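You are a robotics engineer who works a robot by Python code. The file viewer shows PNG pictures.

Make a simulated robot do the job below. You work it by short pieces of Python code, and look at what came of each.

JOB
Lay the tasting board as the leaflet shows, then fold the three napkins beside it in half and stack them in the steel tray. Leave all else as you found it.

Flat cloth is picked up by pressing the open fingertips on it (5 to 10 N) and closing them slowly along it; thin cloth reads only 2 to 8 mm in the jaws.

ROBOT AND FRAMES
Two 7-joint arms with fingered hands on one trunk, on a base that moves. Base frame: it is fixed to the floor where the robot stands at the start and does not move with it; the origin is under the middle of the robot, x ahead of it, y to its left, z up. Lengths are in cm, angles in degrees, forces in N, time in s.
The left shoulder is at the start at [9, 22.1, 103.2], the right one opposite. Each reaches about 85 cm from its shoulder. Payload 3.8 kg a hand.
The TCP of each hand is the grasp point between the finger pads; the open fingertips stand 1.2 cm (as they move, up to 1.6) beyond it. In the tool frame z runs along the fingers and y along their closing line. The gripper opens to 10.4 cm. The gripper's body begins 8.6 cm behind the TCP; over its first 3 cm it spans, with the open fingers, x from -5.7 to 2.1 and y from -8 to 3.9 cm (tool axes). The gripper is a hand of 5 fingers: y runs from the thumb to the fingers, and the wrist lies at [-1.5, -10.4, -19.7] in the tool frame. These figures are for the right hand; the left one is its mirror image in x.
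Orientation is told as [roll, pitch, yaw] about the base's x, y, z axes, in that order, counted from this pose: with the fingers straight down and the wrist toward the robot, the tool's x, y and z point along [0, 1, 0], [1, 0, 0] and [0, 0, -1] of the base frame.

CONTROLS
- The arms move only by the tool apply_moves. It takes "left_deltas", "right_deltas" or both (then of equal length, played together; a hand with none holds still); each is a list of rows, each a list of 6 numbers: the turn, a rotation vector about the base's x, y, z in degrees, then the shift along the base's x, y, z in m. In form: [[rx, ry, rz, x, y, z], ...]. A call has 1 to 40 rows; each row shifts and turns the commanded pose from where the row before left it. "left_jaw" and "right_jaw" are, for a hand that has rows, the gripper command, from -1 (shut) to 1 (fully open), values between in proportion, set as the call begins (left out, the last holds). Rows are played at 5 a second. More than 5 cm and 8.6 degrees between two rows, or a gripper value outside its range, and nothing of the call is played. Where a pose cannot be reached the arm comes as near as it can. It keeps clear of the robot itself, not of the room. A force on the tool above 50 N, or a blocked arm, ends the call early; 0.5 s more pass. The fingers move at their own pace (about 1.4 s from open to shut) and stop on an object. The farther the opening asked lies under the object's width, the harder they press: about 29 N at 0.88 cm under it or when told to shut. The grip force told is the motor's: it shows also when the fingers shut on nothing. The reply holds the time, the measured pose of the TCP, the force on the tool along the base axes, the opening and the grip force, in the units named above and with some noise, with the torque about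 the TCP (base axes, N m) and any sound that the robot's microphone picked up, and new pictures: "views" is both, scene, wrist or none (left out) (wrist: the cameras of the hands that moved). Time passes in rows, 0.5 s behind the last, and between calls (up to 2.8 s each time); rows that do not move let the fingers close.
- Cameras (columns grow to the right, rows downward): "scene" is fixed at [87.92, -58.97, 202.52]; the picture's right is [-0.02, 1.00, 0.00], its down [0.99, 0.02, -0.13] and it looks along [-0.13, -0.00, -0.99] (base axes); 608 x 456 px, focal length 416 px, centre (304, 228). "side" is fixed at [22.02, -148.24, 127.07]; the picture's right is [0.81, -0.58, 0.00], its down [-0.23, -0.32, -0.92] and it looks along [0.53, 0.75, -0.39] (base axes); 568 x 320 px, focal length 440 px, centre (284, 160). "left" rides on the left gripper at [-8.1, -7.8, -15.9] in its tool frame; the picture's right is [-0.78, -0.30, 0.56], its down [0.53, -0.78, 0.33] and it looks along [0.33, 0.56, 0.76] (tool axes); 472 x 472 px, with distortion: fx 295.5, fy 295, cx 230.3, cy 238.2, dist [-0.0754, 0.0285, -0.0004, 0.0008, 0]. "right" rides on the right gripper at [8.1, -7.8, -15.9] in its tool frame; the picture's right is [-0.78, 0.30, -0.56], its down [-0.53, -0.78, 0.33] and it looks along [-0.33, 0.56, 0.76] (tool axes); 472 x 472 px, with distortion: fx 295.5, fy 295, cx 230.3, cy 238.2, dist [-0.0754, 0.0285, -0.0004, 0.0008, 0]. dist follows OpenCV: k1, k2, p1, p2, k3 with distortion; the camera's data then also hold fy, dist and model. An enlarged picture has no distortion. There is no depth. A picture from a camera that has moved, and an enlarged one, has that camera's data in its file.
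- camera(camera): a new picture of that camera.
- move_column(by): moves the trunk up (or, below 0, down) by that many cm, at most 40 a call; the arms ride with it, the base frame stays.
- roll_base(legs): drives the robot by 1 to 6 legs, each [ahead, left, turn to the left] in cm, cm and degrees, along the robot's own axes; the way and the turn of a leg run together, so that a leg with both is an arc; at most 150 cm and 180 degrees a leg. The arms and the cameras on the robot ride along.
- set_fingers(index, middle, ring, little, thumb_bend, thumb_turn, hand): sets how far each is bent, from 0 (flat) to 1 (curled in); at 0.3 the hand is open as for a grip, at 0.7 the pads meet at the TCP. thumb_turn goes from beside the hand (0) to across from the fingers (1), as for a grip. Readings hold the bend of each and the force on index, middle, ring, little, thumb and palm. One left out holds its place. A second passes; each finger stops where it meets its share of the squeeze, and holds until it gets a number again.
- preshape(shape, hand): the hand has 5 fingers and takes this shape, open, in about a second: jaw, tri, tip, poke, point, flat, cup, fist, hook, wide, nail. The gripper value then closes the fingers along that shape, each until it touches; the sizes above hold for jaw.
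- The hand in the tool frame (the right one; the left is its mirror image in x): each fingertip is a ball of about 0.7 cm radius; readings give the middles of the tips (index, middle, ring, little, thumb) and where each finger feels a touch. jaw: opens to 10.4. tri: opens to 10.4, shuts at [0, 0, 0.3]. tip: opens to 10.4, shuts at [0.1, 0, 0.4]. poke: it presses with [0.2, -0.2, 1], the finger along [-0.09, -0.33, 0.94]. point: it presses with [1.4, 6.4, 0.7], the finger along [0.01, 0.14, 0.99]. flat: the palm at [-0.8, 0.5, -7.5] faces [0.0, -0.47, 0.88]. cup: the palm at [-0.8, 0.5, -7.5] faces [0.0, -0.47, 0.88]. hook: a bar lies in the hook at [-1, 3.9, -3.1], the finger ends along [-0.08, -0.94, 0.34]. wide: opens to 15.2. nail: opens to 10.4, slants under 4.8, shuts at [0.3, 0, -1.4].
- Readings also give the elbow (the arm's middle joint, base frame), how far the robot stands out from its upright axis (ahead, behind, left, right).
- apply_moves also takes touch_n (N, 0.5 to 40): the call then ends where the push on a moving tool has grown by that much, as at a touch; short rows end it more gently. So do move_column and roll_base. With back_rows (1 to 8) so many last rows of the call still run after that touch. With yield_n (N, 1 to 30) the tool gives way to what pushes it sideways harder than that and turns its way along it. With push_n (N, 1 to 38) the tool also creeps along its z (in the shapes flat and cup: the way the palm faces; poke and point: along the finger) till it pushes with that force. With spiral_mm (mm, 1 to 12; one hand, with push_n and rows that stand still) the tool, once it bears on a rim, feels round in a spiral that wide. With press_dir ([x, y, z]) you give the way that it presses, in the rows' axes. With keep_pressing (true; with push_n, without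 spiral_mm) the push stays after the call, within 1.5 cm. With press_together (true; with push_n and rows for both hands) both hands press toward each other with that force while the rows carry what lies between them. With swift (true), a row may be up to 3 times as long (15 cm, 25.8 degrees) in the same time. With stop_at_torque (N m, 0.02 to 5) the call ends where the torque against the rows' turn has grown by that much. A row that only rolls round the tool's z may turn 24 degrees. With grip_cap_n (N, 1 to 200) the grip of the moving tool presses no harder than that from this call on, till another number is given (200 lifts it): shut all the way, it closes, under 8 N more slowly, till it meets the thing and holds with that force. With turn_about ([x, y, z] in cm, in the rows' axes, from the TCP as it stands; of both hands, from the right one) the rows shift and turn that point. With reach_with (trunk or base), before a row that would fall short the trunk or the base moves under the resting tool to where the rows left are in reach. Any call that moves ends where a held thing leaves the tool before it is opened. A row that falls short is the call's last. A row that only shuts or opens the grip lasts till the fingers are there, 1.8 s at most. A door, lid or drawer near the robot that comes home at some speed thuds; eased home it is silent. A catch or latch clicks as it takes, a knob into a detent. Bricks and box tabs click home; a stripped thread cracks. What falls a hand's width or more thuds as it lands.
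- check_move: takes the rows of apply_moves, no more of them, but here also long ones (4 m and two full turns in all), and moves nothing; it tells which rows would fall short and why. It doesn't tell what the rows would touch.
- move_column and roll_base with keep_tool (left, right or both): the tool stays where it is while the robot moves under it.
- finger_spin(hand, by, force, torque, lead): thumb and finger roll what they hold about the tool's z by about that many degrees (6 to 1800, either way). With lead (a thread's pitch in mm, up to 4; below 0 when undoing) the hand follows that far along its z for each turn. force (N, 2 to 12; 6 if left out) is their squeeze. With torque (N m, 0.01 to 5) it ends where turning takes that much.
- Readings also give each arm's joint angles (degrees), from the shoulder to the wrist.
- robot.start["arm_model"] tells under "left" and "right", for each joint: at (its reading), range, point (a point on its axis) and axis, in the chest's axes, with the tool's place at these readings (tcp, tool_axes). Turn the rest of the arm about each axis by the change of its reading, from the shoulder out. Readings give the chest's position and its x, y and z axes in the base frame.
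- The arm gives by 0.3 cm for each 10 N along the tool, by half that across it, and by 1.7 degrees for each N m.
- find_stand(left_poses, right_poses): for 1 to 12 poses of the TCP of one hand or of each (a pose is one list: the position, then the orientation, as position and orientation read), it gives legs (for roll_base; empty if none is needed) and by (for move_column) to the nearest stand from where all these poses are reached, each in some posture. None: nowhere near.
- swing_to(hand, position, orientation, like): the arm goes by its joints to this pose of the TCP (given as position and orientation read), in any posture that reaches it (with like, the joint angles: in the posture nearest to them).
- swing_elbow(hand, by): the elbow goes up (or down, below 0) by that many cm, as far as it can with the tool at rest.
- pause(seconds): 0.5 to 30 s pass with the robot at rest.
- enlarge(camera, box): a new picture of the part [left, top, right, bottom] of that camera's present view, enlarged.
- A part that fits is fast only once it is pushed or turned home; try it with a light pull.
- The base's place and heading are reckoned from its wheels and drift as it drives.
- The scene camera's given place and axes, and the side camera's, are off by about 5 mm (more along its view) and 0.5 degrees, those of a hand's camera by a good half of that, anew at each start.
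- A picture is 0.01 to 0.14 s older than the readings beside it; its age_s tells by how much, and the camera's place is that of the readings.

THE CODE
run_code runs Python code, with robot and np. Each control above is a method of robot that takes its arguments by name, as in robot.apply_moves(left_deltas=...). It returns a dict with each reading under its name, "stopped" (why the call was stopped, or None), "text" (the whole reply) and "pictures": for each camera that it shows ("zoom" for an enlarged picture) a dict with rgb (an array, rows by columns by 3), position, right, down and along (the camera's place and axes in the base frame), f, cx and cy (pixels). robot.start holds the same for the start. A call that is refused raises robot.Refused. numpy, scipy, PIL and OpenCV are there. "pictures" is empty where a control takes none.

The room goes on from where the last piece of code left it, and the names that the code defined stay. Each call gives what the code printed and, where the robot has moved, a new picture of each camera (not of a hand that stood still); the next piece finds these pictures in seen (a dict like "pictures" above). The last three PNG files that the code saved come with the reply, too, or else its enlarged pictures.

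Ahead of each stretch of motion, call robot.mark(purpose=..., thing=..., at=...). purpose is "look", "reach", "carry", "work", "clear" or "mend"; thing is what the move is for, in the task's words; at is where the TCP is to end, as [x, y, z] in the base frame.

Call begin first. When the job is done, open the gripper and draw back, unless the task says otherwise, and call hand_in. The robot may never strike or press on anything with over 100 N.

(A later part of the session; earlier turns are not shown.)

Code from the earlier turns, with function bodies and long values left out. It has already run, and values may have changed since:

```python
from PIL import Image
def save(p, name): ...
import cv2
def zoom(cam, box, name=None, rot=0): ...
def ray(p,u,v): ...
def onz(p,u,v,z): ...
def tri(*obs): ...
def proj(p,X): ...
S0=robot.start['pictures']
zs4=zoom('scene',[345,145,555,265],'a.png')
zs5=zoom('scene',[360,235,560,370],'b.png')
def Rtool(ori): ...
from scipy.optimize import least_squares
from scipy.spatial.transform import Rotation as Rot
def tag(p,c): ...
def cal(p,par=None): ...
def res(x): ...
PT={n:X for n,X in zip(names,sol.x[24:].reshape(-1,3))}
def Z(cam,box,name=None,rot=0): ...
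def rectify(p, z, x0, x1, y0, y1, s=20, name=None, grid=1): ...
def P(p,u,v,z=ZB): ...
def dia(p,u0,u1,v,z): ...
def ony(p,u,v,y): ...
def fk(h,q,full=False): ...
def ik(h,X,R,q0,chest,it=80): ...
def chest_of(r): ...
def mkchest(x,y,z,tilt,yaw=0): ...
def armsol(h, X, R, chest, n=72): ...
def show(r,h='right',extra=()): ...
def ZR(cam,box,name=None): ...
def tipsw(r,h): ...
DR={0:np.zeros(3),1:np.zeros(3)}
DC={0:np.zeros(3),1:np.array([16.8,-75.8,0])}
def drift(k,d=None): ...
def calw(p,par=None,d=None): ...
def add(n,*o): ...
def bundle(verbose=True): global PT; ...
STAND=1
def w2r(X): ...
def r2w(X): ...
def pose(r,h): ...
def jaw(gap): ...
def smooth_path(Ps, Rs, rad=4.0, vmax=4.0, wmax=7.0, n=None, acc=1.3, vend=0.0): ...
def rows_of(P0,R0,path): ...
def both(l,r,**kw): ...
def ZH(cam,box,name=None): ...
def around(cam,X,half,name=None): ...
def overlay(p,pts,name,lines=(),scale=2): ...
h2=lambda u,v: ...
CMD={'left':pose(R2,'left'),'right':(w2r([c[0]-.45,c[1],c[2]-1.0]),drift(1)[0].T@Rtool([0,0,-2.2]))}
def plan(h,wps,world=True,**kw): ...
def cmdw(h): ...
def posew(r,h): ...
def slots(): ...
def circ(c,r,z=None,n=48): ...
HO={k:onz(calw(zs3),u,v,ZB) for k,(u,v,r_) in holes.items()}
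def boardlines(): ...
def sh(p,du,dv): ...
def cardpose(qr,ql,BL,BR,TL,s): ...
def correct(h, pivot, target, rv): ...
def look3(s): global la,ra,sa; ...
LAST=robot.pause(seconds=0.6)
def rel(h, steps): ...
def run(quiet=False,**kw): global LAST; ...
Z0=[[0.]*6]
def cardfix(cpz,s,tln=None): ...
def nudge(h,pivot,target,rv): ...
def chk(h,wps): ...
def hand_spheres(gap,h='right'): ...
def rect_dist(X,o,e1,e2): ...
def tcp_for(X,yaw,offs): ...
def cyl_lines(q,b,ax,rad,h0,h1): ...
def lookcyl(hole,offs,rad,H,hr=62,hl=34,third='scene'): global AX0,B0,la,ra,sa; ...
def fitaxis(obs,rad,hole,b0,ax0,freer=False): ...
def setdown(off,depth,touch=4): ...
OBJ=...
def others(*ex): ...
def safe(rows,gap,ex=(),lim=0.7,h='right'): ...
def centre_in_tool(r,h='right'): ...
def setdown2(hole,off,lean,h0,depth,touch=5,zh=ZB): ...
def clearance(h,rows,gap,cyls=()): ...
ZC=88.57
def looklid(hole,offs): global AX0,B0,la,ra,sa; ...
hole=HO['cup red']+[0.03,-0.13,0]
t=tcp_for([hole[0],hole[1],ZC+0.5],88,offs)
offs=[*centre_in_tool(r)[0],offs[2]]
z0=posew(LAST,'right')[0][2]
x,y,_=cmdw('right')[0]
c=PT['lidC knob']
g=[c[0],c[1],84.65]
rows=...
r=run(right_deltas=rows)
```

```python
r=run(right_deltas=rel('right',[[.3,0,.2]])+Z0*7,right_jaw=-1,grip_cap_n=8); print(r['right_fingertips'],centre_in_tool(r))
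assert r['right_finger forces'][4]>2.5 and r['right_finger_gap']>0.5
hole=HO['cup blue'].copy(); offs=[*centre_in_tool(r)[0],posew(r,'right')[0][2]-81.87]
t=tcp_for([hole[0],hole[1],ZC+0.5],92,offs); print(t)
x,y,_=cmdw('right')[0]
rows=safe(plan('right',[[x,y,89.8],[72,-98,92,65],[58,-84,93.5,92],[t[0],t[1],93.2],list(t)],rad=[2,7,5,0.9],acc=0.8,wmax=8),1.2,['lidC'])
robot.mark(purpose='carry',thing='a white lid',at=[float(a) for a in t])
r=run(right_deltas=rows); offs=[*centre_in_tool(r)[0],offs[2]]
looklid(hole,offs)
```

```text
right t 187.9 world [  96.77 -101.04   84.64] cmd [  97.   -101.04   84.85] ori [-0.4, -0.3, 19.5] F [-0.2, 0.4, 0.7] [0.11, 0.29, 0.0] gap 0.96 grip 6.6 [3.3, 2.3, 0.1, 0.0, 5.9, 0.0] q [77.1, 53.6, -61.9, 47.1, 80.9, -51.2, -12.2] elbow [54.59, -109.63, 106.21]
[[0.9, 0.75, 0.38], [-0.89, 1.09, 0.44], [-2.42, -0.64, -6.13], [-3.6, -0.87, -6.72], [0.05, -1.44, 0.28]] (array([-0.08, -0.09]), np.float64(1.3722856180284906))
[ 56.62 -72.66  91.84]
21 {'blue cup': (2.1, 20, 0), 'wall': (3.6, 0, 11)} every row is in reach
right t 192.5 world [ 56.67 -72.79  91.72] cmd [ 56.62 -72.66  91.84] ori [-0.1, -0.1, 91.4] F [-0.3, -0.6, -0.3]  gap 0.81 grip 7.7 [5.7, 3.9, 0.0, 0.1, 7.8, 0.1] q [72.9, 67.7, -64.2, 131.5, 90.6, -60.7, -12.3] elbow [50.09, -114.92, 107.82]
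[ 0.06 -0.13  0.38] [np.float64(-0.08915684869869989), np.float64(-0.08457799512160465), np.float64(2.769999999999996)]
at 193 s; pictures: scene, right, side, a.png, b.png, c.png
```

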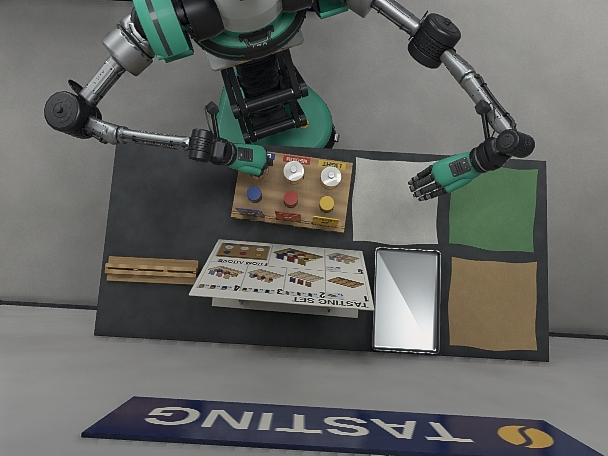

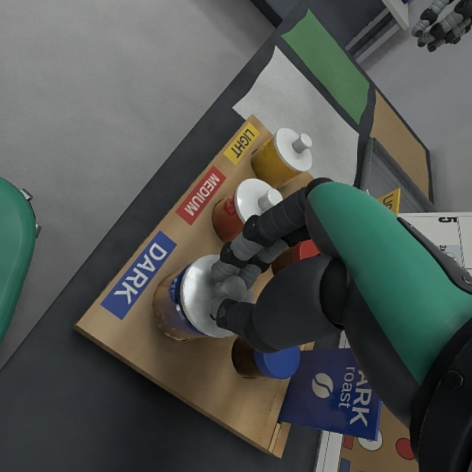

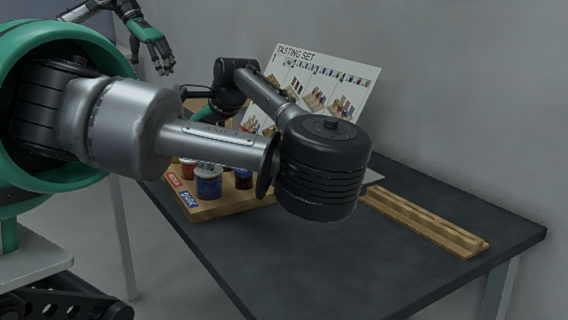

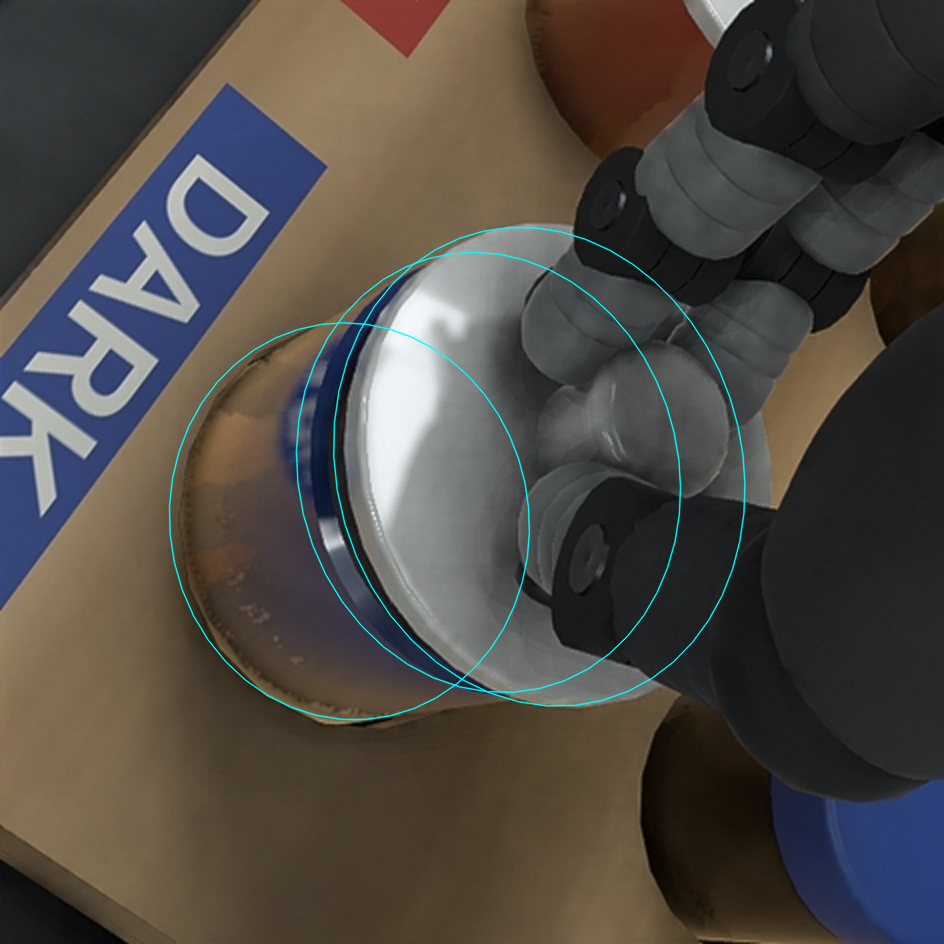

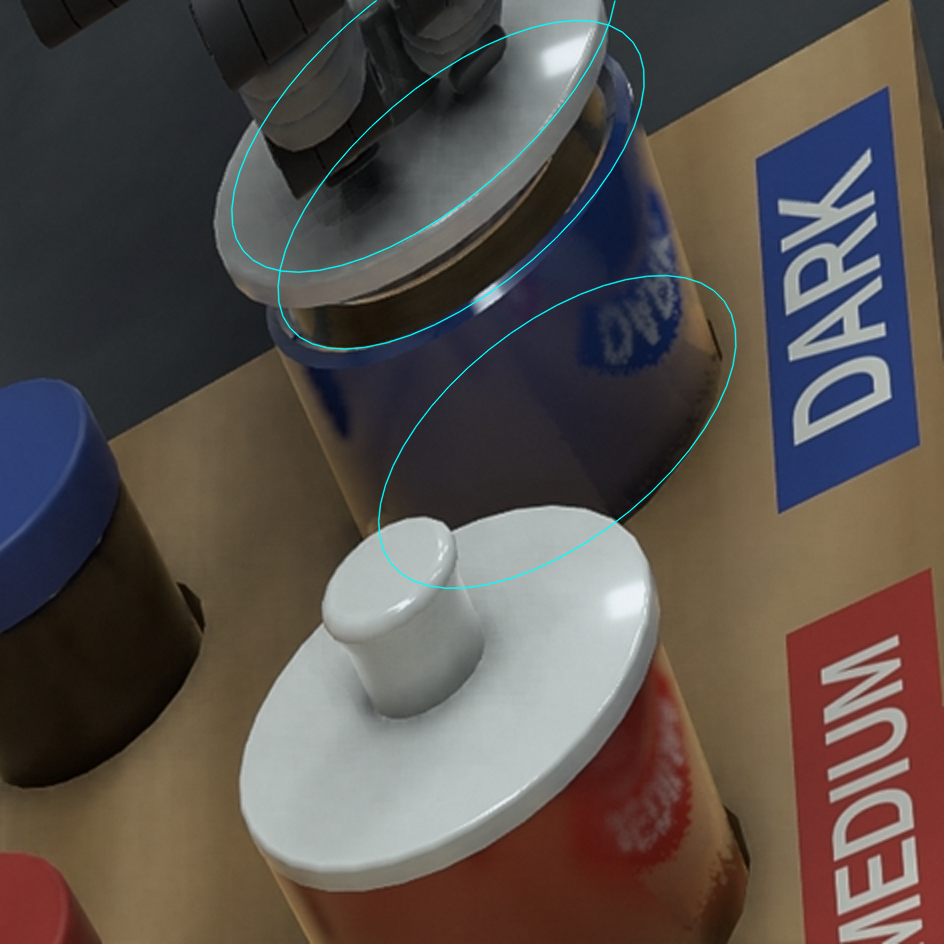

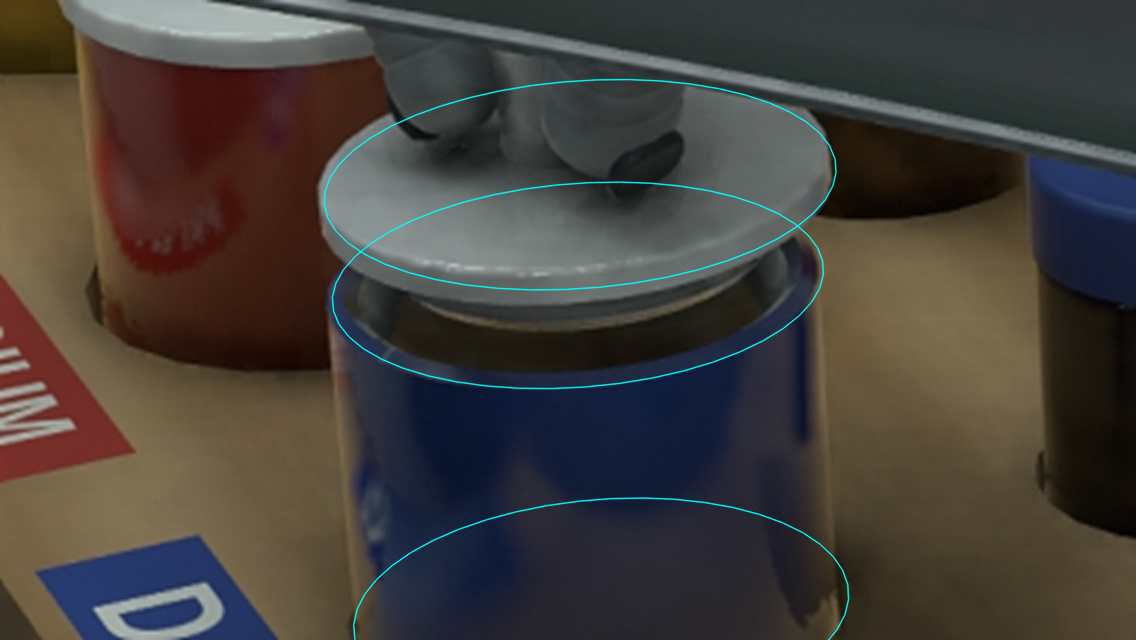

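```python
z0=posew(LAST,'right')[0][2]
r=setdown([0.06,-0.08],1.25,3); print('sank',z0-posew(LAST,'right')[0][2])
a=around('side',[hole[0],hole[1],ZC],32,'a.png')
zt=ZR('scene',[360,235,460,365],'b.png')
zt2=around('left',[92,-31,83],110,'c.png')
```

```text
right t 194.3 world [ 56.54 -72.55  90.63] cmd [ 56.56 -72.58  90.63] ori [-0.1, -0.1, 91.4] F [0.0, 0.4, 0.0]  gap 0.77 grip 7.8 [6.2, 4.0, 0.1, 0.1, 7.7, 0.0] q [71.6, 67.1, -65.0, 131.3, 88.7, -59.6, -12.1] elbow [50.45, -114.77, 107.17]
STOP stopped in row 7 (right hand): the force on the tool changed by as much as was asked; the commanded pose now lies on the row's line, as far along as the tool got
sank 1.0900000000000034
at 194 s; pictures: scene, right, side, a.png, b.png, c.png
```

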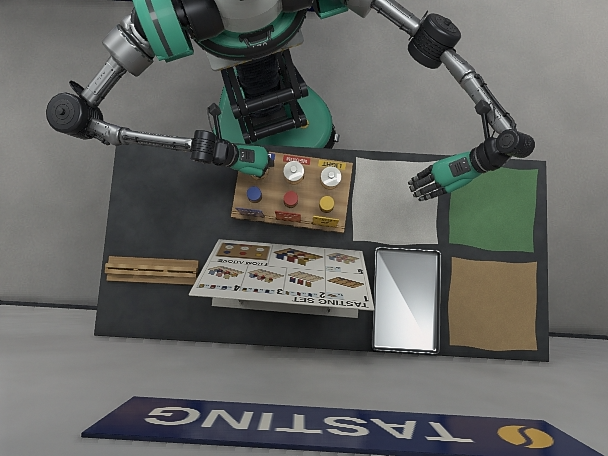

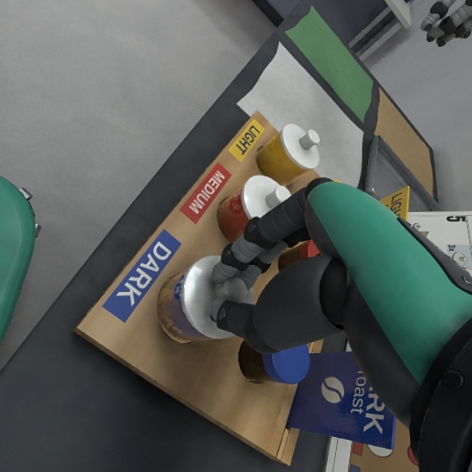

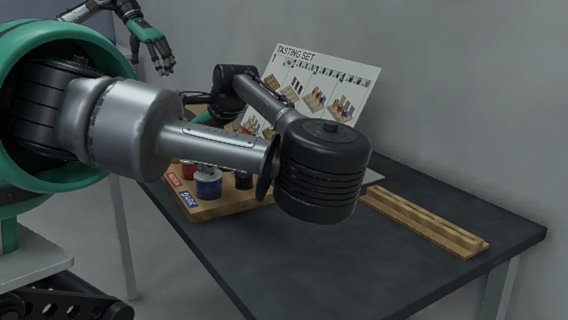

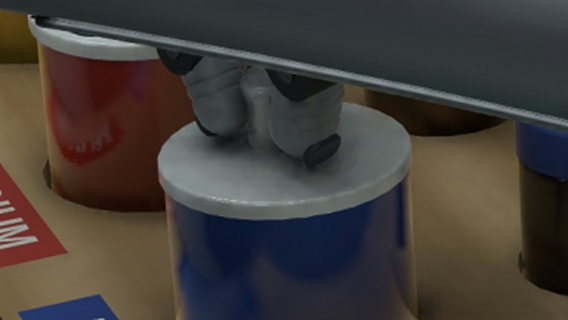

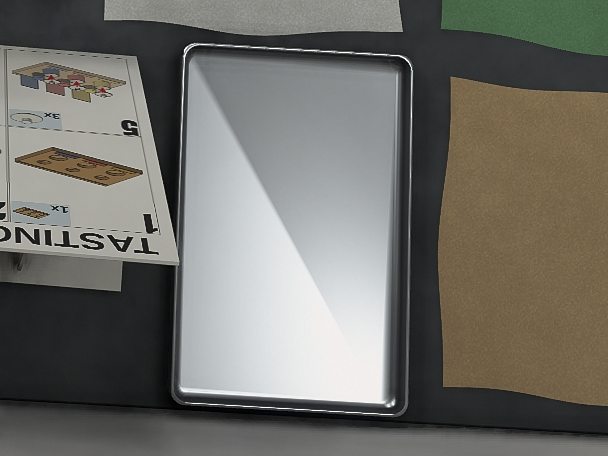

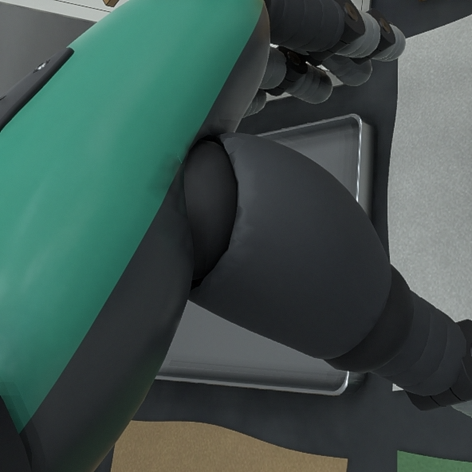

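```python
for n,o in [('tray near-left',((zt,412,57),(zt2,346,396))),('tray near-right',((zt,184,43),(zt2,360,115)))]:
    print(n,*tri(*[(calw(p),u,v) for p,u,v in o]))
for z in (84.2,):
    print([onz(calw(zt),u,v,z) for u,v in[(184,42),(413,55),(408,416),(171,403)]])
print('floor edges',[onz(calw(zt),u,v,82.0) for u,v in[(190,52),(396,66),(386,401),(180,388)]])
print('leg foot',onz(calw(S0['left']),349,350,0),onz(calw(S0['side']),132,300,0))
print('leaflet base',onz(calw(zt),121,292,82.1))
for n in PT:
    if n[:2] in('W ','G ','B '): print(n,PT[n])
def Rn(h,tilt,dyaw=0,roll=0):
    R=Rtool([0,0,(90 if h=='right' else -90)+dyaw])
    return Rot.from_euler('x',roll,degrees=True).as_matrix()@Rot.from_euler('y',-tilt,degrees=True).as_matrix()@R
def ori_of(R):
    R0=np.array([[0,1,0],[1,0,0],[0,0,-1.]]).T
    return [float(a) for a in Rot.from_matrix(R@R0.T).as_euler('xyz',degrees=True)]
for tl,tr in[(20,0),(20,15),(30,10)]:
    Lp=[[74,-32,83],[75,-4,83],[103.3,-4.4,83],[103,-4.4,99],[102.5,-24,96],[102.5,-37,84]]
    Rp=[[54.5,-31.5,83],[55.7,-2,83],[84,-3.4,83],[84,-3.4,99],[83.2,-24,96],[83.2,-37,84]]
    print(tl,tr,robot.find_stand(left_poses=[p+ori_of(Rn('left',tl)) for p in Lp],right_poses=[p+ori_of(Rn('right',tr)) for p in Rp])['text'])
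```

```text
tray near-left [ 79.39 -19.54  84.41] [0.2, 0.2]
tray near-right [ 78.76 -38.17  84.31] [0.27, 0.27]
[array([ 78.52, -38.37,  84.2 ]), array([ 79.16, -19.59,  84.2 ]), array([107.94, -20.51,  84.2 ]), array([107.35, -39.38,  84.2 ])]
floor edges [array([ 79.16, -37.49,  82.  ]), array([ 79.94, -20.29,  82.  ]), array([107.16, -21.56,  82.  ]), array([106.5 , -38.29,  82.  ])]
leg foot [55.62  7.95  0.  ] [55.27  8.56  0.  ]
leaflet base [ 98.95 -43.14  82.1 ]
W nl [ 51.84 -19.05  82.1 ]
W nr [ 51.45 -43.95  82.11]
W fl [ 77.05 -19.74  82.12]
W fr [ 76.6  -44.7   82.09]
G nr [ 51.68 -14.06  82.09]
G nl [53.84 10.79 82.11]
G fl [78.89  8.19 82.09]
G fr [ 76.73 -16.43  82.1 ]
B nr [ 80.71 -15.79  82.09]
B nl [81.61  9.06 82.1 ]
B fl [106.72   7.99  82.09]
B fr [105.92 -16.91  82.1 ]
20 0 legs: None
by: None
20 15 legs: None
by: None
30 10 legs: None
by: None
at 194 s; pictures: scene, side
```

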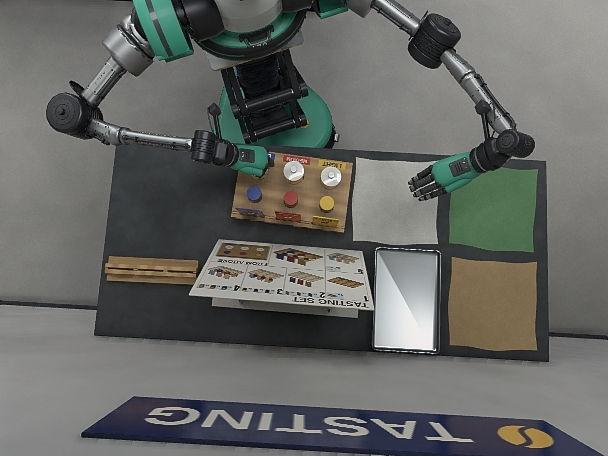

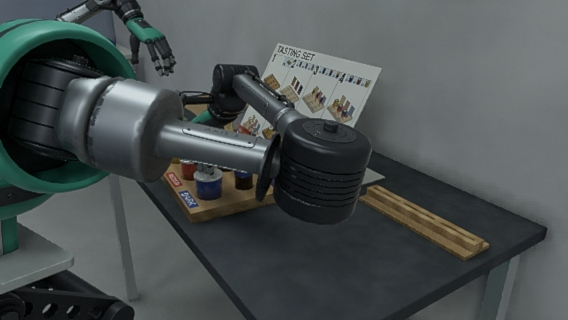

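```python
zc=ZR('scene',[190,0,390,150],'a.png')
print(LAST['chest position'],LAST['chest axes'],LAST['trunk travel left (down, up)'],LAST['robot x, y, heading'])
for tl,tr in[(25,10)]:
    for nm,Lp,Rp in [('white',[[74,-32,83],[102.5,-24,96],[102.5,-37,84]],[[54.5,-31.5,83],[83.2,-24,96],[83.2,-37,84]]),('brown',[[103.3,-4.4,83],[103,-4.4,99],[102.5,-24,96],[102.5,-37,84]],[[84,-3.4,83],[84,-3.4,99],[83.2,-24,96],[83.2,-37,84]]),('tray',[[102.5,-37,84]],[[83.2,-37,84]]),('green',[[75,-4,83]],[[55.7,-2,83]])]:
        print(nm,robot.find_stand(left_poses=[p+ori_of(Rn('left',tl)) for p in Lp],right_poses=[p+ori_of(Rn('right',tr)) for p in Rp])['text'])
```

```text
[18.49, -75.26, 113.24] [[0.9298, 0.3289, -0.1651], [-0.3335, 0.9428, 0.0], [0.1557, 0.055, 0.9863]] [-20.6, 25.1] [16.79, -75.82, 19.5]
white legs: [[30.0, 30.0, 0.0], [0.0, 0.0, -30.0]]
by: 0.0
brown legs: [[37.5, 45.0, 0.0], [0.0, 0.0, -30.0]]
by: 0.0
tray legs: [[22.5, 22.5, 0.0], [0.0, 0.0, -30.0]]
by: -10.0
green legs: [[22.5, 30.0, 0.0]]
by: 0.0
at 194 s; pictures: scene, side, a.png
```

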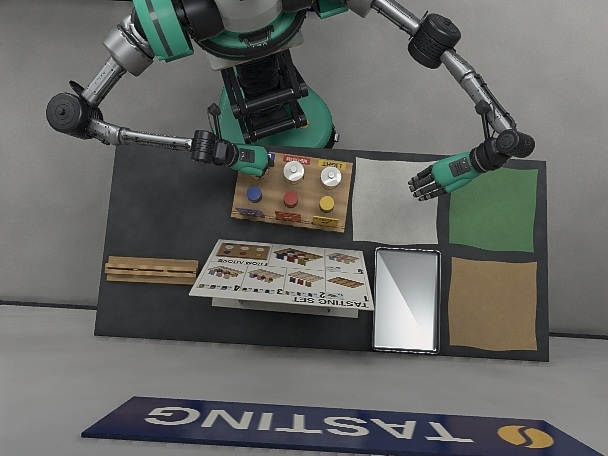

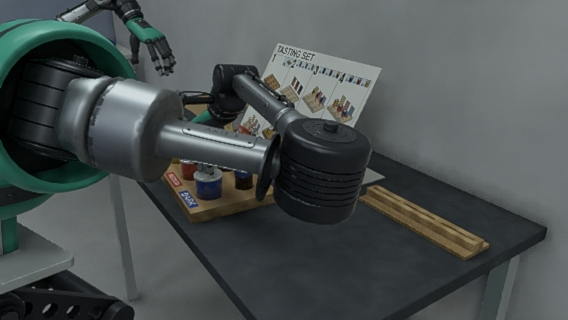

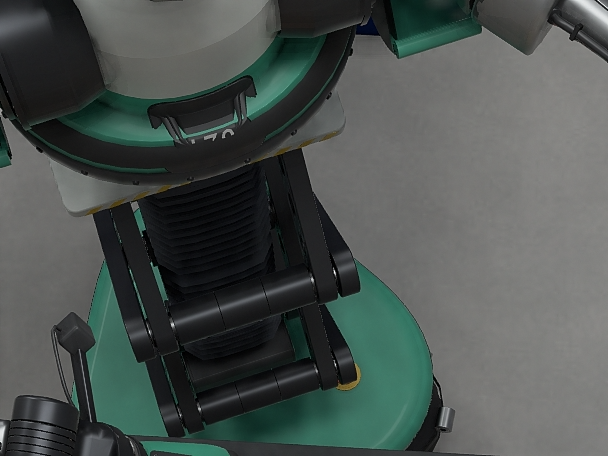

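```python
bc=r2w([16.79,-75.82,0]); hd=np.radians(19.5+DR[1][2]); fw=np.array([np.cos(hd),np.sin(hd),0]); lf=np.array([-fw[1],fw[0],0])
def mid(u,v):
    o,d=ray(calw(zc),u,v); X=o+d*((bc-o)@lf)/(d@lf); return np.array([(X-bc)@fw,X[2]])
print('upper bar',mid(249,313),'lower bar',mid(258,392),'plate',mid(208,175),'ring',mid(212,170))
X,e=tri((calw(zc),73,215),(calw(tag(seen['side'],'side')),73,256)); print('plate corner',(X-bc)@fw,(X-bc)@lf,X[2],e)
def chest_for(bx,by,yaw,dz):
    cx=np.interp(dz,[-12,0,8,16],[9.5,5.06,1.8,-0.9]); cz=np.interp(dz,[-12,0,8,16],[90.5,104.3,113.15,121.7]); tl=np.interp(dz,[-12,0,8,16],[26,16.4,9.6,4])
    return mkchest(bx+cx*np.cos(np.radians(yaw)),by+cx*np.sin(np.radians(yaw)),cz,tl,yaw)
def selfclear(h,X,R,ch):
    S=hand_spheres(3,h); Xw=np.array(X)+S[:,:3]@R.T; c=(Xw-ch[0])@ch[1]
    # chest as an upright-ish ellipsoid column
    rad=np.hypot(c[:,0]-1,c[:,1]*13/17)-14; dzz=np.maximum(0,-19-c[:,2])
    return (np.where(dzz>0,np.hypot(np.maximum(rad,0),dzz),rad)-S[:,3]).min()
def evalstand(ch,sets):
    ms=[]
    for h,X,R in sets:
        s_=armsol(h,X,R,ch,36)
        if s_ is None: return -99,(h,X)
        ms.append(min(s_[0],(selfclear(h,X,R,ch)-2)*5))
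    i=int(np.argmin(ms)); return ms[i],sets[i][:2]
def mk(name,tl,tr,tln,trn):
    T=[('left',[102.5,-26,95],Rn('left',tl)),('left',[102.5,-36,84],Rn('left',tl)),('right',[83.4,-25,95],Rn('right',tr)),('right',[83.4,-35.5,84],Rn('right',tr))]
    if 'W' in name: T+=[('left',[74,-32,83],Rn('left',tln)),('right',[54.6,-31.5,83],Rn('right',trn)),('right',[54.6,-31.5,96],Rn('right',trn))]
    if 'G' in name: T+=[('left',[75,-4,83],Rn('left',tln)),('right',[55.7,-2,83],Rn('right',trn)),('right',[55.7,-2,96],Rn('right',trn))]
    if 'B' in name: T+=[('left',[103,-4.4,83],Rn('left',tl)),('left',[103,-4.4,97],Rn('left',tl)),('right',[84,-3.4,83],Rn('right',tr)),('right',[84,-3.4,97],Rn('right',tr))]
    return T
for name in ['WGB','B','WG']:
  for tl,tr in[(20,10),(30,15),(38,20)]:
    sets=mk(name,tl,tr,10,0); out=[]
    for bx in[24,27,30,33]:
        for by in range(-38,-5,4):
            for yaw in[0,-10,-20,-30,-40]:
                f=np.array([np.cos(np.radians(yaw)),np.sin(np.radians(yaw))]); l=np.array([-f[1],f[0]]); dl=np.array([55.5,8.3])-[bx,by]
                if min(np.hypot(dl@f-9,dl@l-20),np.hypot(dl@f-9,dl@l-10),np.hypot(dl@f-9,dl@l))<18: continue
                for dz in[0,8,14]:
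                    m,w=evalstand(chest_for(bx,by,yaw,dz),sets); out.append((round(m,1),bx,by,yaw,dz,w))
    out.sort(key=lambda a:-a[0]); print(name,tl,tr); [print('   ',o) for o in out[:3]]
dz=np.array([0,0,-1.])
```

```text
upper bar [16.8  76.67] lower bar [12.72 43.24] plate [ 5.94 85.74] ring [ 9.51 92.64]
plate corner 7.110348613102452 -13.663859393378457 88.53533349596158 [0.17, 0.17]
WGB 20 10
    (np.float64(-18.8), 33, -26, -10, 8, ('right', [54.6, -31.5, 96]))
    (np.float64(-32.3), 30, -26, -10, 0, ('right', [54.6, -31.5, 96]))
    (-99, 24, -38, 0, 0, ('left', [102.5, -26, 95]))
WGB 30 15
    (np.float64(-7.9), 30, -26, -10, 8, ('right', [84, -3.4, 83]))
    (np.float64(-8.9), 33, -26, -10, 14, ('right', [84, -3.4, 83]))
    (np.float64(-18.8), 33, -26, -10, 8, ('right', [54.6, -31.5, 96]))
WGB 38 20
    (np.float64(-7.1), 30, -26, -10, 8, ('right', [54.6, -31.5, 96]))
    (np.float64(-7.4), 33, -26, -10, 14, ('right', [54.6, -31.5, 96]))
    (np.float64(-8.1), 24, -22, -10, 0, ('right', [55.7, -2, 96]))
B 20 10
    (np.float64(14.9), 33, -26, 0, 0, ('right', [84, -3.4, 97]))
    (np.float64(5.9), 33, -30, 0, 0, ('right', [84, -3.4, 97]))
    (np.float64(-1.9), 33, -26, -10, 0, ('right', [84, -3.4, 97]))
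B 30 15
    (np.float64(16.3), 33, -26, 0, 0, ('right', [84, -3.4, 97]))
    (np.float64(13.7), 30, -26, 0, 0, ('right', [84, -3.4, 97]))
    (np.float64(9.9), 33, -26, 0, 8, ('left', [102.5, -36, 84]))
B 38 20
    (np.float64(17.7), 30, -22, 0, 0, ('left', [102.5, -36, 84]))
    (np.float64(17.4), 33, -26, 0, 0, ('right', [84, -3.4, 97]))
    (np.float64(15.8), 33, -26, 0, 8, ('right', [84, -3.4, 83]))
WG 20 10
    (np.float64(-3.7), 27, -26, -20, 8, ('right', [55.7, -2, 96]))
    (np.float64(-5.1), 30, -26, -20, 8, ('right', [54.6, -31.5, 96]))
    (np.float64(-5.6), 27, -22, -30, 8, ('right', [55.7, -2, 96]))
WG 30 15
    (np.float64(-0.9), 27, -22, -20, 8, ('right', [55.7, -2, 96]))
    (np.float64(-2.2), 30, -26, -20, 14, ('right', [55.7, -2, 96]))
    (np.float64(-2.5), 27, -30, -10, 8, ('right', [54.6, -31.5, 96]))
WG 38 20
    (np.float64(5.4), 27, -26, -10, 8, ('right', [54.6, -31.5, 96]))
    (np.float64(5.1), 30, -26, -10, 14, ('right', [54.6, -31.5, 96]))
    (np.float64(3.2), 24, -22, -20, 8, ('right', [55.7, -2, 96]))
at 194 s; pictures: none, as the robot has not moved
```

```python
zs=ZR('side',[0,190,230,320],'a.png')
zr=ZH('right',[0,0,472,472],'b.png')
```

```text
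at 194 s; pictures: a.png, b.png
```

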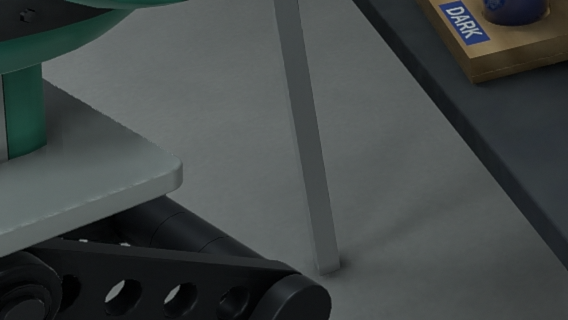

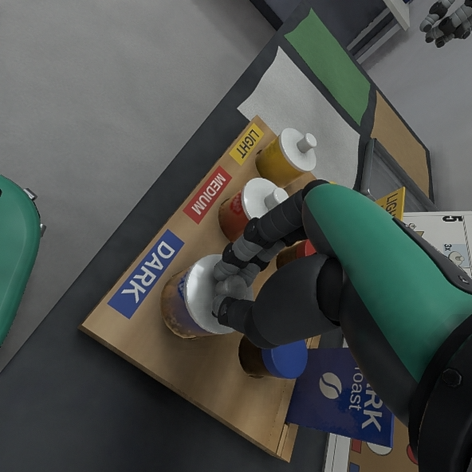

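```python
X,e=tri((calw(zc),134,345),(calw(zs),299,312)); print('bar end',(X-bc)@fw,(X-bc)@lf,X[2],e)
# slab underside from the side view: near edge plane
a,b=np.array([46.7,-116.3,81.87]),PT['T nl']; n=np.cross(b-a,[0,0,1.]); n/=np.linalg.norm(n)
for uv in[(568,232),(568,266),(450,122),(450,99)]:
    o,d=ray(calw(zs),*uv); print(o+d*((a-o)@n)/(d@n))
```

```text
bar end 13.700703821224604 -12.453746808081004 71.45890173871152 [0.31, 0.31]
[ 47.32 -98.33  82.33]
[ 47.33 -98.05  79.43]
[ 48.04 -77.67  79.12]
[ 48.02 -78.23  81.54]
at 194 s; pictures: none, as the robot has not moved
```

```python
def search(sets,bxs,bys,yaws,dzs=(8,),n=4):
    out=[]
    for bx in bxs:
        for by in bys:
            for yaw in yaws:
                f=np.array([np.cos(np.radians(yaw)),np.sin(np.radians(yaw))]); l=np.array([-f[1],f[0]]); dl=np.array([55.5,8.3])-[bx,by]
                if min(np.hypot(dl@f-10,dl@l-21),np.hypot(dl@f-10,dl@l-10),np.hypot(dl@f-10,dl@l))<16: continue
                for dz_ in dzs:
                    m,w=evalstand(chest_for(bx,by,yaw,dz_),sets); out.append((round(float(m),1),bx,by,yaw,dz_,w))
    out.sort(key=lambda a:-a[0]); [print('   ',o) for o in out[:n]]
for tl,tr in[(15,0),(20,5),(20,12),(28,12)]:
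    print('F',tl,tr); search(mk('B',tl,tr,0,0),[32,34,36,38],range(-34,-15,2),[0,-5,-10,-15,-20])
near=[('left',[74,-32,83],Rn('left',0)),('right',[54.6,-31.5,83],Rn('right',0)),('right',[54.6,-31.5,98],Rn('right',0)),('left',[75,-4,83],Rn('left',0)),('right',[55.7,-2,83],Rn('right',0)),('right',[55.7,-2,98],Rn('right',0))]
print('N'); search(near,[14,17,20,23,26],range(-34,-5,2),[0,-5,-10,-15,-20],n=8)
```

```text
F 15 0
    (10.0, 38, -28, 0, 8, ('right', [84, -3.4, 83]))
    (5.3, 38, -30, 0, 8, ('right', [84, -3.4, 83]))
    (3.7, 36, -26, -5, 8, ('right', [84, -3.4, 83]))
    (3.3, 36, -28, 0, 8, ('left', [102.5, -36, 84]))
F 20 5
    (11.7, 38, -28, 0, 8, ('right', [84, -3.4, 83]))
    (9.8, 36, -26, 0, 8, ('left', [102.5, -36, 84]))
    (9.7, 36, -28, 0, 8, ('right', [84, -3.4, 83]))
    (7.2, 38, -30, 0, 8, ('right', [84, -3.4, 83]))
F 20 12
    (13.4, 38, -28, 0, 8, ('right', [84, -3.4, 83]))
    (12.0, 36, -28, 0, 8, ('right', [84, -3.4, 83]))
    (9.8, 36, -26, 0, 8, ('left', [102.5, -36, 84]))
    (9.1, 38, -30, 0, 8, ('right', [84, -3.4, 83]))
F 28 12
    (16.2, 36, -26, 0, 8, ('right', [84, -3.4, 83]))
    (13.4, 38, -28, 0, 8, ('right', [84, -3.4, 83]))
    (13.0, 34, -26, 0, 8, ('left', [102.5, -36, 84]))
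    (12.0, 36, -28, 0, 8, ('right', [84, -3.4, 83]))
N
    (27.8, 17, -6, -20, 8, ('right', [55.7, -2, 83]))
    (27.3, 17, -10, -15, 8, ('right', [55.7, -2, 83]))
    (26.9, 20, -6, -20, 8, ('right', [55.7, -2, 98]))
    (26.8, 20, -16, -5, 8, ('left', [74, -32, 83]))
    (26.6, 20, -18, -5, 8, ('right', [55.7, -2, 83]))
    (26.5, 17, -14, -10, 8, ('right', [55.7, -2, 83]))
    (26.0, 20, -8, -15, 8, ('right', [55.7, -2, 98]))
    (25.8, 20, -14, -10, 8, ('right', [55.7, -2, 98]))
at 194 s; pictures: none, as the robot has not moved
```

```python
lw=ZH('left',[215,165,465,415],'a.png')
sw=ZR('scene',[348,150,448,250])
sg=ZR('scene',[440,152,545,257]); sbn=ZR('scene',[440,250,545,355])
def outline(p,box,z=82.1,s=30,kind='W'):
    x0,x1,y0,y1=box; im=rectify(calw(p),z,x0,x1,y0,y1,s=s,grid=0).astype(float)
    return im
im=outline(lw,(49,80,-47,-16)); Image.fromarray(im.astype(np.uint8)).save('b.png')
g_=im.mean(2); 
# near edge profile
prof=[]
for j in range(110,830,6):
    col=g_[760:900,j-1:j+2].mean(1); lo,hi=col[-20:].mean(),col[:20].mean(); k=np.where(col>(lo+hi)/2)[0].max(); f=(col[k]-(lo+hi)/2)/(col[k]-col[k+1]); prof.append((-16-(j+.5)/30,80-(760+k+f+.5)/30))
prof=np.array(prof); sl=np.diff(prof[:,1])/np.diff(prof[:,0])
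print(np.round(np.convolve(sl,np.ones(3)/3,'same'),2))
```

```text
[-0.11 -0.17 -0.17 -0.17 -0.17 -0.16 -0.16 -0.16  3.91  4.04  4.19 -4.22 -4.34 -4.47  4.33 -0.09 -0.08 -4.53 -0.08  4.55 -0.06 -0.05 -4.65 -0.04 -0.02 -0.02
 -0.    0.    0.01  0.02  0.02  0.03  0.03  0.05  0.05  0.05  0.05  0.05  0.07  0.07  0.07  0.06  0.07  0.08  0.07  0.07  0.06  0.05  0.05  0.06  0.07  0.06
  0.05  0.05  0.04  0.03  0.03  0.03  0.02  0.01  0.01  0.02  0.   -0.   -0.01 -0.   -0.02 -0.02 -0.02 -0.   -0.02 -0.02 -0.03 -0.02 -0.02 -0.01 -0.01  0.
 -0.01  0.01  0.    0.01  0.    0.01  0.02  0.03  0.03  0.05  0.06  0.06  0.07  0.07  0.08  0.09  0.09  0.11  0.12  0.13  0.14  0.13  0.14  0.14  0.15  0.14
  0.16  0.15  0.16  0.15  0.17  0.16  0.15  0.15  0.14  0.14  0.14  0.13  0.13  0.12  0.09]
at 194 s; pictures: a.png, b.png
```

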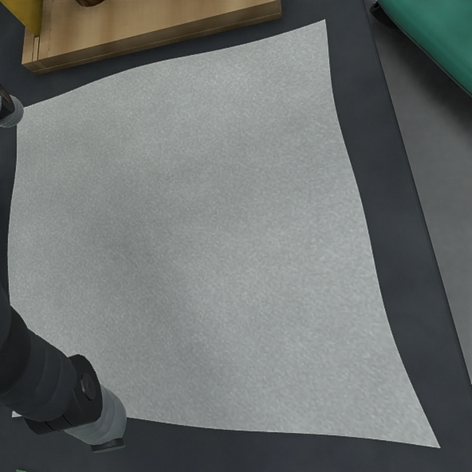

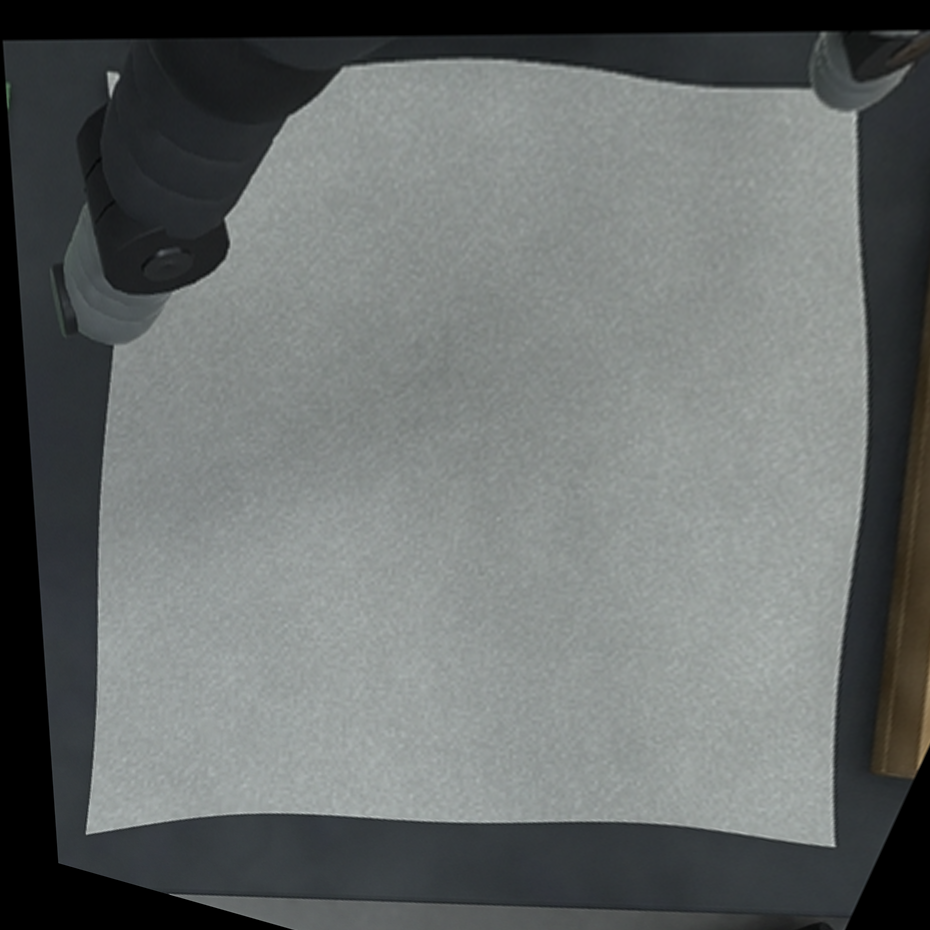

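```python
from scipy import ndimage
NAP={}
ims=[]
for k,p,box in[('W',zs4,(49,80,-47,-16)),('G',zs4,(49,81,-18,13)),('B',zs5,(78,109,-19,12))]:
    x0,x1,y0,y1=box; im=outline(p,box,s=20); sm=cv2.GaussianBlur(im,(0,0),1.5); c0=sm[280:340,280:340].mean((0,1))
    m=np.linalg.norm(sm-c0,axis=2)<0.5*np.linalg.norm(c0-[46,48,52])
    if k=='W': m&=(np.abs(sm[...,0]-sm[...,2])<18)
    lab,n=ndimage.label(ndimage.binary_opening(m,iterations=2)); m=ndimage.binary_fill_holes(lab==lab[310,310])
    rr,cc=np.nonzero(m); X=x1-(rr+.5)/20; Y=y1-(cc+.5)/20
    C={n_:PT[k+' '+n_][:2] for n_ in('nl','nr','fl','fr')}
    ax=(C['fl']+C['fr']-C['nl']-C['nr']); ax/=np.linalg.norm(ax); lat=np.array([-ax[1],ax[0]]); cen=np.array([X.mean(),Y.mean()]); cc0=sum(C.values())/4
    U=(np.stack([X,Y],1)-cc0)@ax; V=(np.stack([X,Y],1)-cc0)@lat
    print(k,'corner centre',cc0,'area centre',cen,'yaw',np.degrees(np.arctan2(ax[1],ax[0])),'area',m.sum()/400)
    print('  mid by u',[round(float((V[abs(U-u)<.3].max()+V[abs(U-u)<.3].min())/2),2) for u in range(-11,12,2)])
    print('  ends',U[abs(V)<.5].min(),U[abs(V)<.5].max())
    NAP[k]=(cc0,ax,lat,U[abs(V)<.5].min(),U[abs(V)<.5].max())
```

```text
W corner centre [ 64.24 -31.86] area centre [ 64.62 -32.2 ] yaw -1.6434828656623464 area 621.7225
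  mid by u [-0.11, -0.15, -0.19, -0.23, -0.33, -0.44, -0.51, -0.58, -0.57, -0.49, -0.33, -0.13]
  ends -12.062484630443851 13.35718101362013
G corner centre [65.28 -2.88] area centre [65.64 -3.26] yaw -5.670045119782855 area 619.955
  mid by u [-0.13, -0.14, -0.19, -0.24, -0.33, -0.44, -0.52, -0.59, -0.61, -0.53, -0.34, -0.16]
  ends -12.054266739343715 13.363652641130377
B corner centre [93.74 -3.91] area centre [94.1  -4.26] yaw -2.4870284969887204 area 621.05
  mid by u [-0.09, -0.11, -0.17, -0.22, -0.34, -0.45, -0.52, -0.59, -0.6, -0.5, -0.32, -0.19]
  ends -12.046744794717611 13.327109837349878
at 194 s; pictures: none, as the robot has not moved
```

```python
x,y,_=cmdw('right')[0]
robot.mark(purpose='clear',thing='a white lid',at=[x,y,97])
r=run(right_deltas=Z0,right_jaw=jaw(4.2))
r=run(right_deltas=plan('right',[[x,y,97]],acc=1.0))
def leg_to(tx,ty,th):
    x,y,h=LAST['robot x, y, heading']; T=w2r([tx,ty,0]); th=th-DR[STAND][2]
    d=Rot.from_euler('z',-h,degrees=True).apply([T[0]-x,T[1]-y,0])[:2]; a=np.radians(th-h)
    M=np.eye(2) if abs(a)<1e-3 else np.array([[np.sin(a),-(1-np.cos(a))],[1-np.cos(a),np.sin(a)]])/a
    return [float(v) for v in np.linalg.solve(M,d)]+[float(th-h)]
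def roll(tx,ty,th,**kw):
    global LAST
    b0=LAST['robot x, y, heading']; leg=leg_to(tx,ty,th); r=robot.roll_base(legs=[leg],**kw); LAST=r; b1=r['robot x, y, heading']
    R=Rot.from_euler('z',b1[2]-b0[2],degrees=True).as_matrix()
    for h in CMD: CMD[h]=(R@(CMD[h][0]-[b0[0],b0[1],0])+[b1[0],b1[1],0],R@CMD[h][1])
    print('leg',np.round(leg,1),'now',b1,r['stopped'],[(h,CMD[h][0],r[h+'_position']) for h in CMD]); return r
robot.mark(purpose='reach',thing='the white napkin',at=[59.5,-34,97])
r=roll(21,-24,0)
LAST=robot.preshape(shape='tri',hand='left'); print(LAST['left_fingertips'],LAST['left_joint angles'],LAST['right_joint angles'])
```

```text
right t 196.0 world [ 56.56 -72.55  90.6 ] cmd [ 56.56 -72.58  90.63] ori [-0.1, -0.1, 91.4] F [0.1, 0.0, 0.4] [-0.1, 0.03, 0.04] gap 4.28 grip 0.0 [0.1, 0.0, 0.0, 0.0, 0.1, 0.0] q [71.6, 67.1, -65.1, 131.3, 88.6, -59.6, -12.2] elbow [50.45, -114.77, 107.17]
right t 197.5 world [ 56.42 -72.52  96.97] cmd [ 56.56 -72.58  97.  ] ori [-0.1, -0.1, 91.5] F [0.6, -0.3, -0.3]  gap 4.28 grip 0.1 [0.0, 0.1, 0.1, 0.0, 0.0, 0.0] q [77.8, 65.9, -59.0, 131.1, 96.4, -67.2, -9.5] elbow [51.11, -114.51, 108.38]
leg [ 13.3  50.8 -20. ] now [21.02, -24.81, 0.2] None [('left', array([ 80.48,   6.02, 102.04]), [80.39, 5.76, 102.0]), ('right', array([ 59.65, -35.03,  97.  ]), [59.49, -35.07, 96.94])]
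[[-0.89, 5.79, 0.4], [0.85, 5.9, 0.37], [2.45, -0.67, -5.04], [3.61, -0.89, -5.46], [-0.03, -5.87, 0.21]] [91.2, 39.2, -48.0, 48.0, 98.0, -106.6, -76.3] [77.8, 65.8, -59.0, 131.1, 96.3, -67.2, -9.5]
at 201 s; pictures: scene, right, left, side
```

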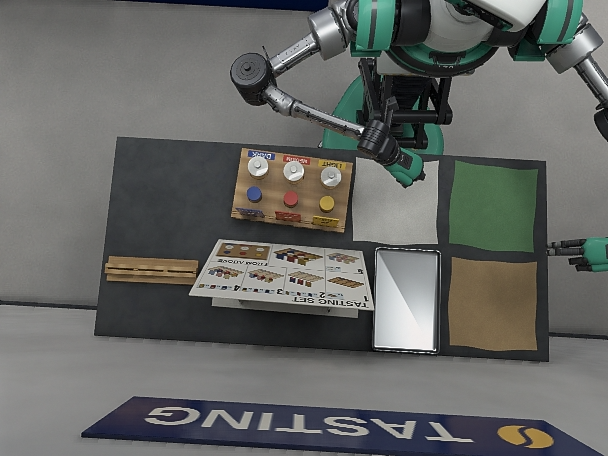

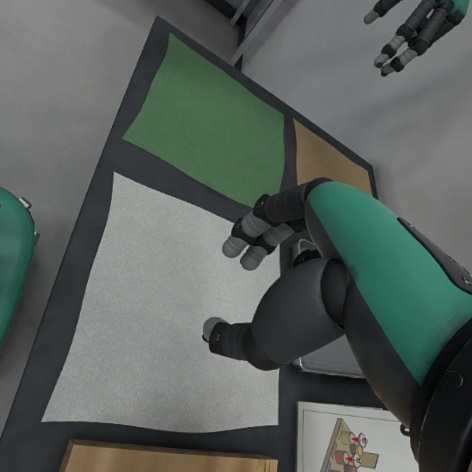

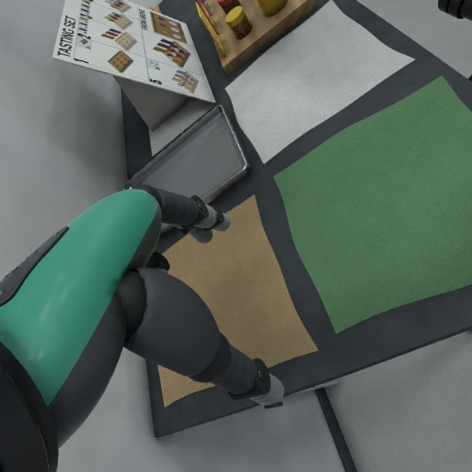

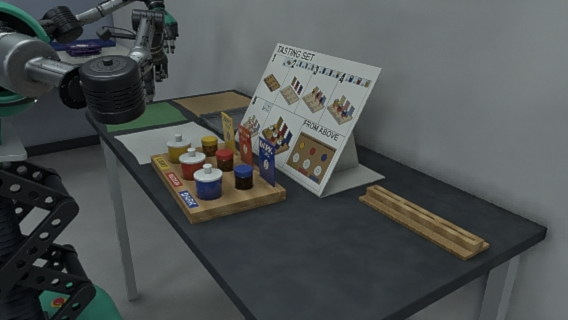

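```python
def newstand(obs,prev=None):
    global STAND
    k=max(DR)+1; b=LAST['robot x, y, heading']; DC[k]=np.array([b[0],b[1],0.])
    d0=np.array([*(r2w(DC[k])-DC[k])[:2],DR[STAND][2]]); DR[k]=d0
    def res(d):
        out=[]
        for p,lst in obs:
            p['stand']=k; q=calw(p,None,d)
            for n,u,v in lst:
                X=PT[n] if isinstance(n,str) else np.array(n); out+=list((onz(q,u,v,X[2])-X)[:2]/0.15)
        return out+list((d-d0)/np.array([1.5,1.5,1.0]))
    so=least_squares(res,d0,loss='soft_l1'); DR[k]=so.x; STAND=k
    print('drift',d0,'->',so.x,'res',np.round(np.array(res(so.x))[:-3]*.15,2))
pr=tag(seen['right'],'right'); pl=tag(seen['left'],'left')
newstand([(pr,[('W nl',114,171),('W nr',41,421),('W fr',279,425),('G nr',121,138),('G nl',169,32)]),(pl,[('W nl',415,60),('W fl',263,163),('W fr',225,89),('G nr',441,76),('G fr',273,178),('G fl',336,333),('B nl',318,350),('B nr',253,195),('B fl',164,407)])])
a=ZR('side',[145,105,295,225],'a.png'); a=ZR('scene',[225,140,360,240],'b.png')
```

```text
drift [-0.49 -0.2   0.51] -> [-0.68  0.1   0.93] res [-0.2   0.05 -0.28 -0.18  0.1  -0.23 -0.33 -0.01 -0.29 -0.    0.15  0.15  0.03 -0.43  0.04  0.19  0.11  0.08  0.1   0.15 -0.08  0.02 -0.05  0.02  0.2  -0.02
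  0.12 -0.08]
at 201 s; pictures: a.png, b.png
```

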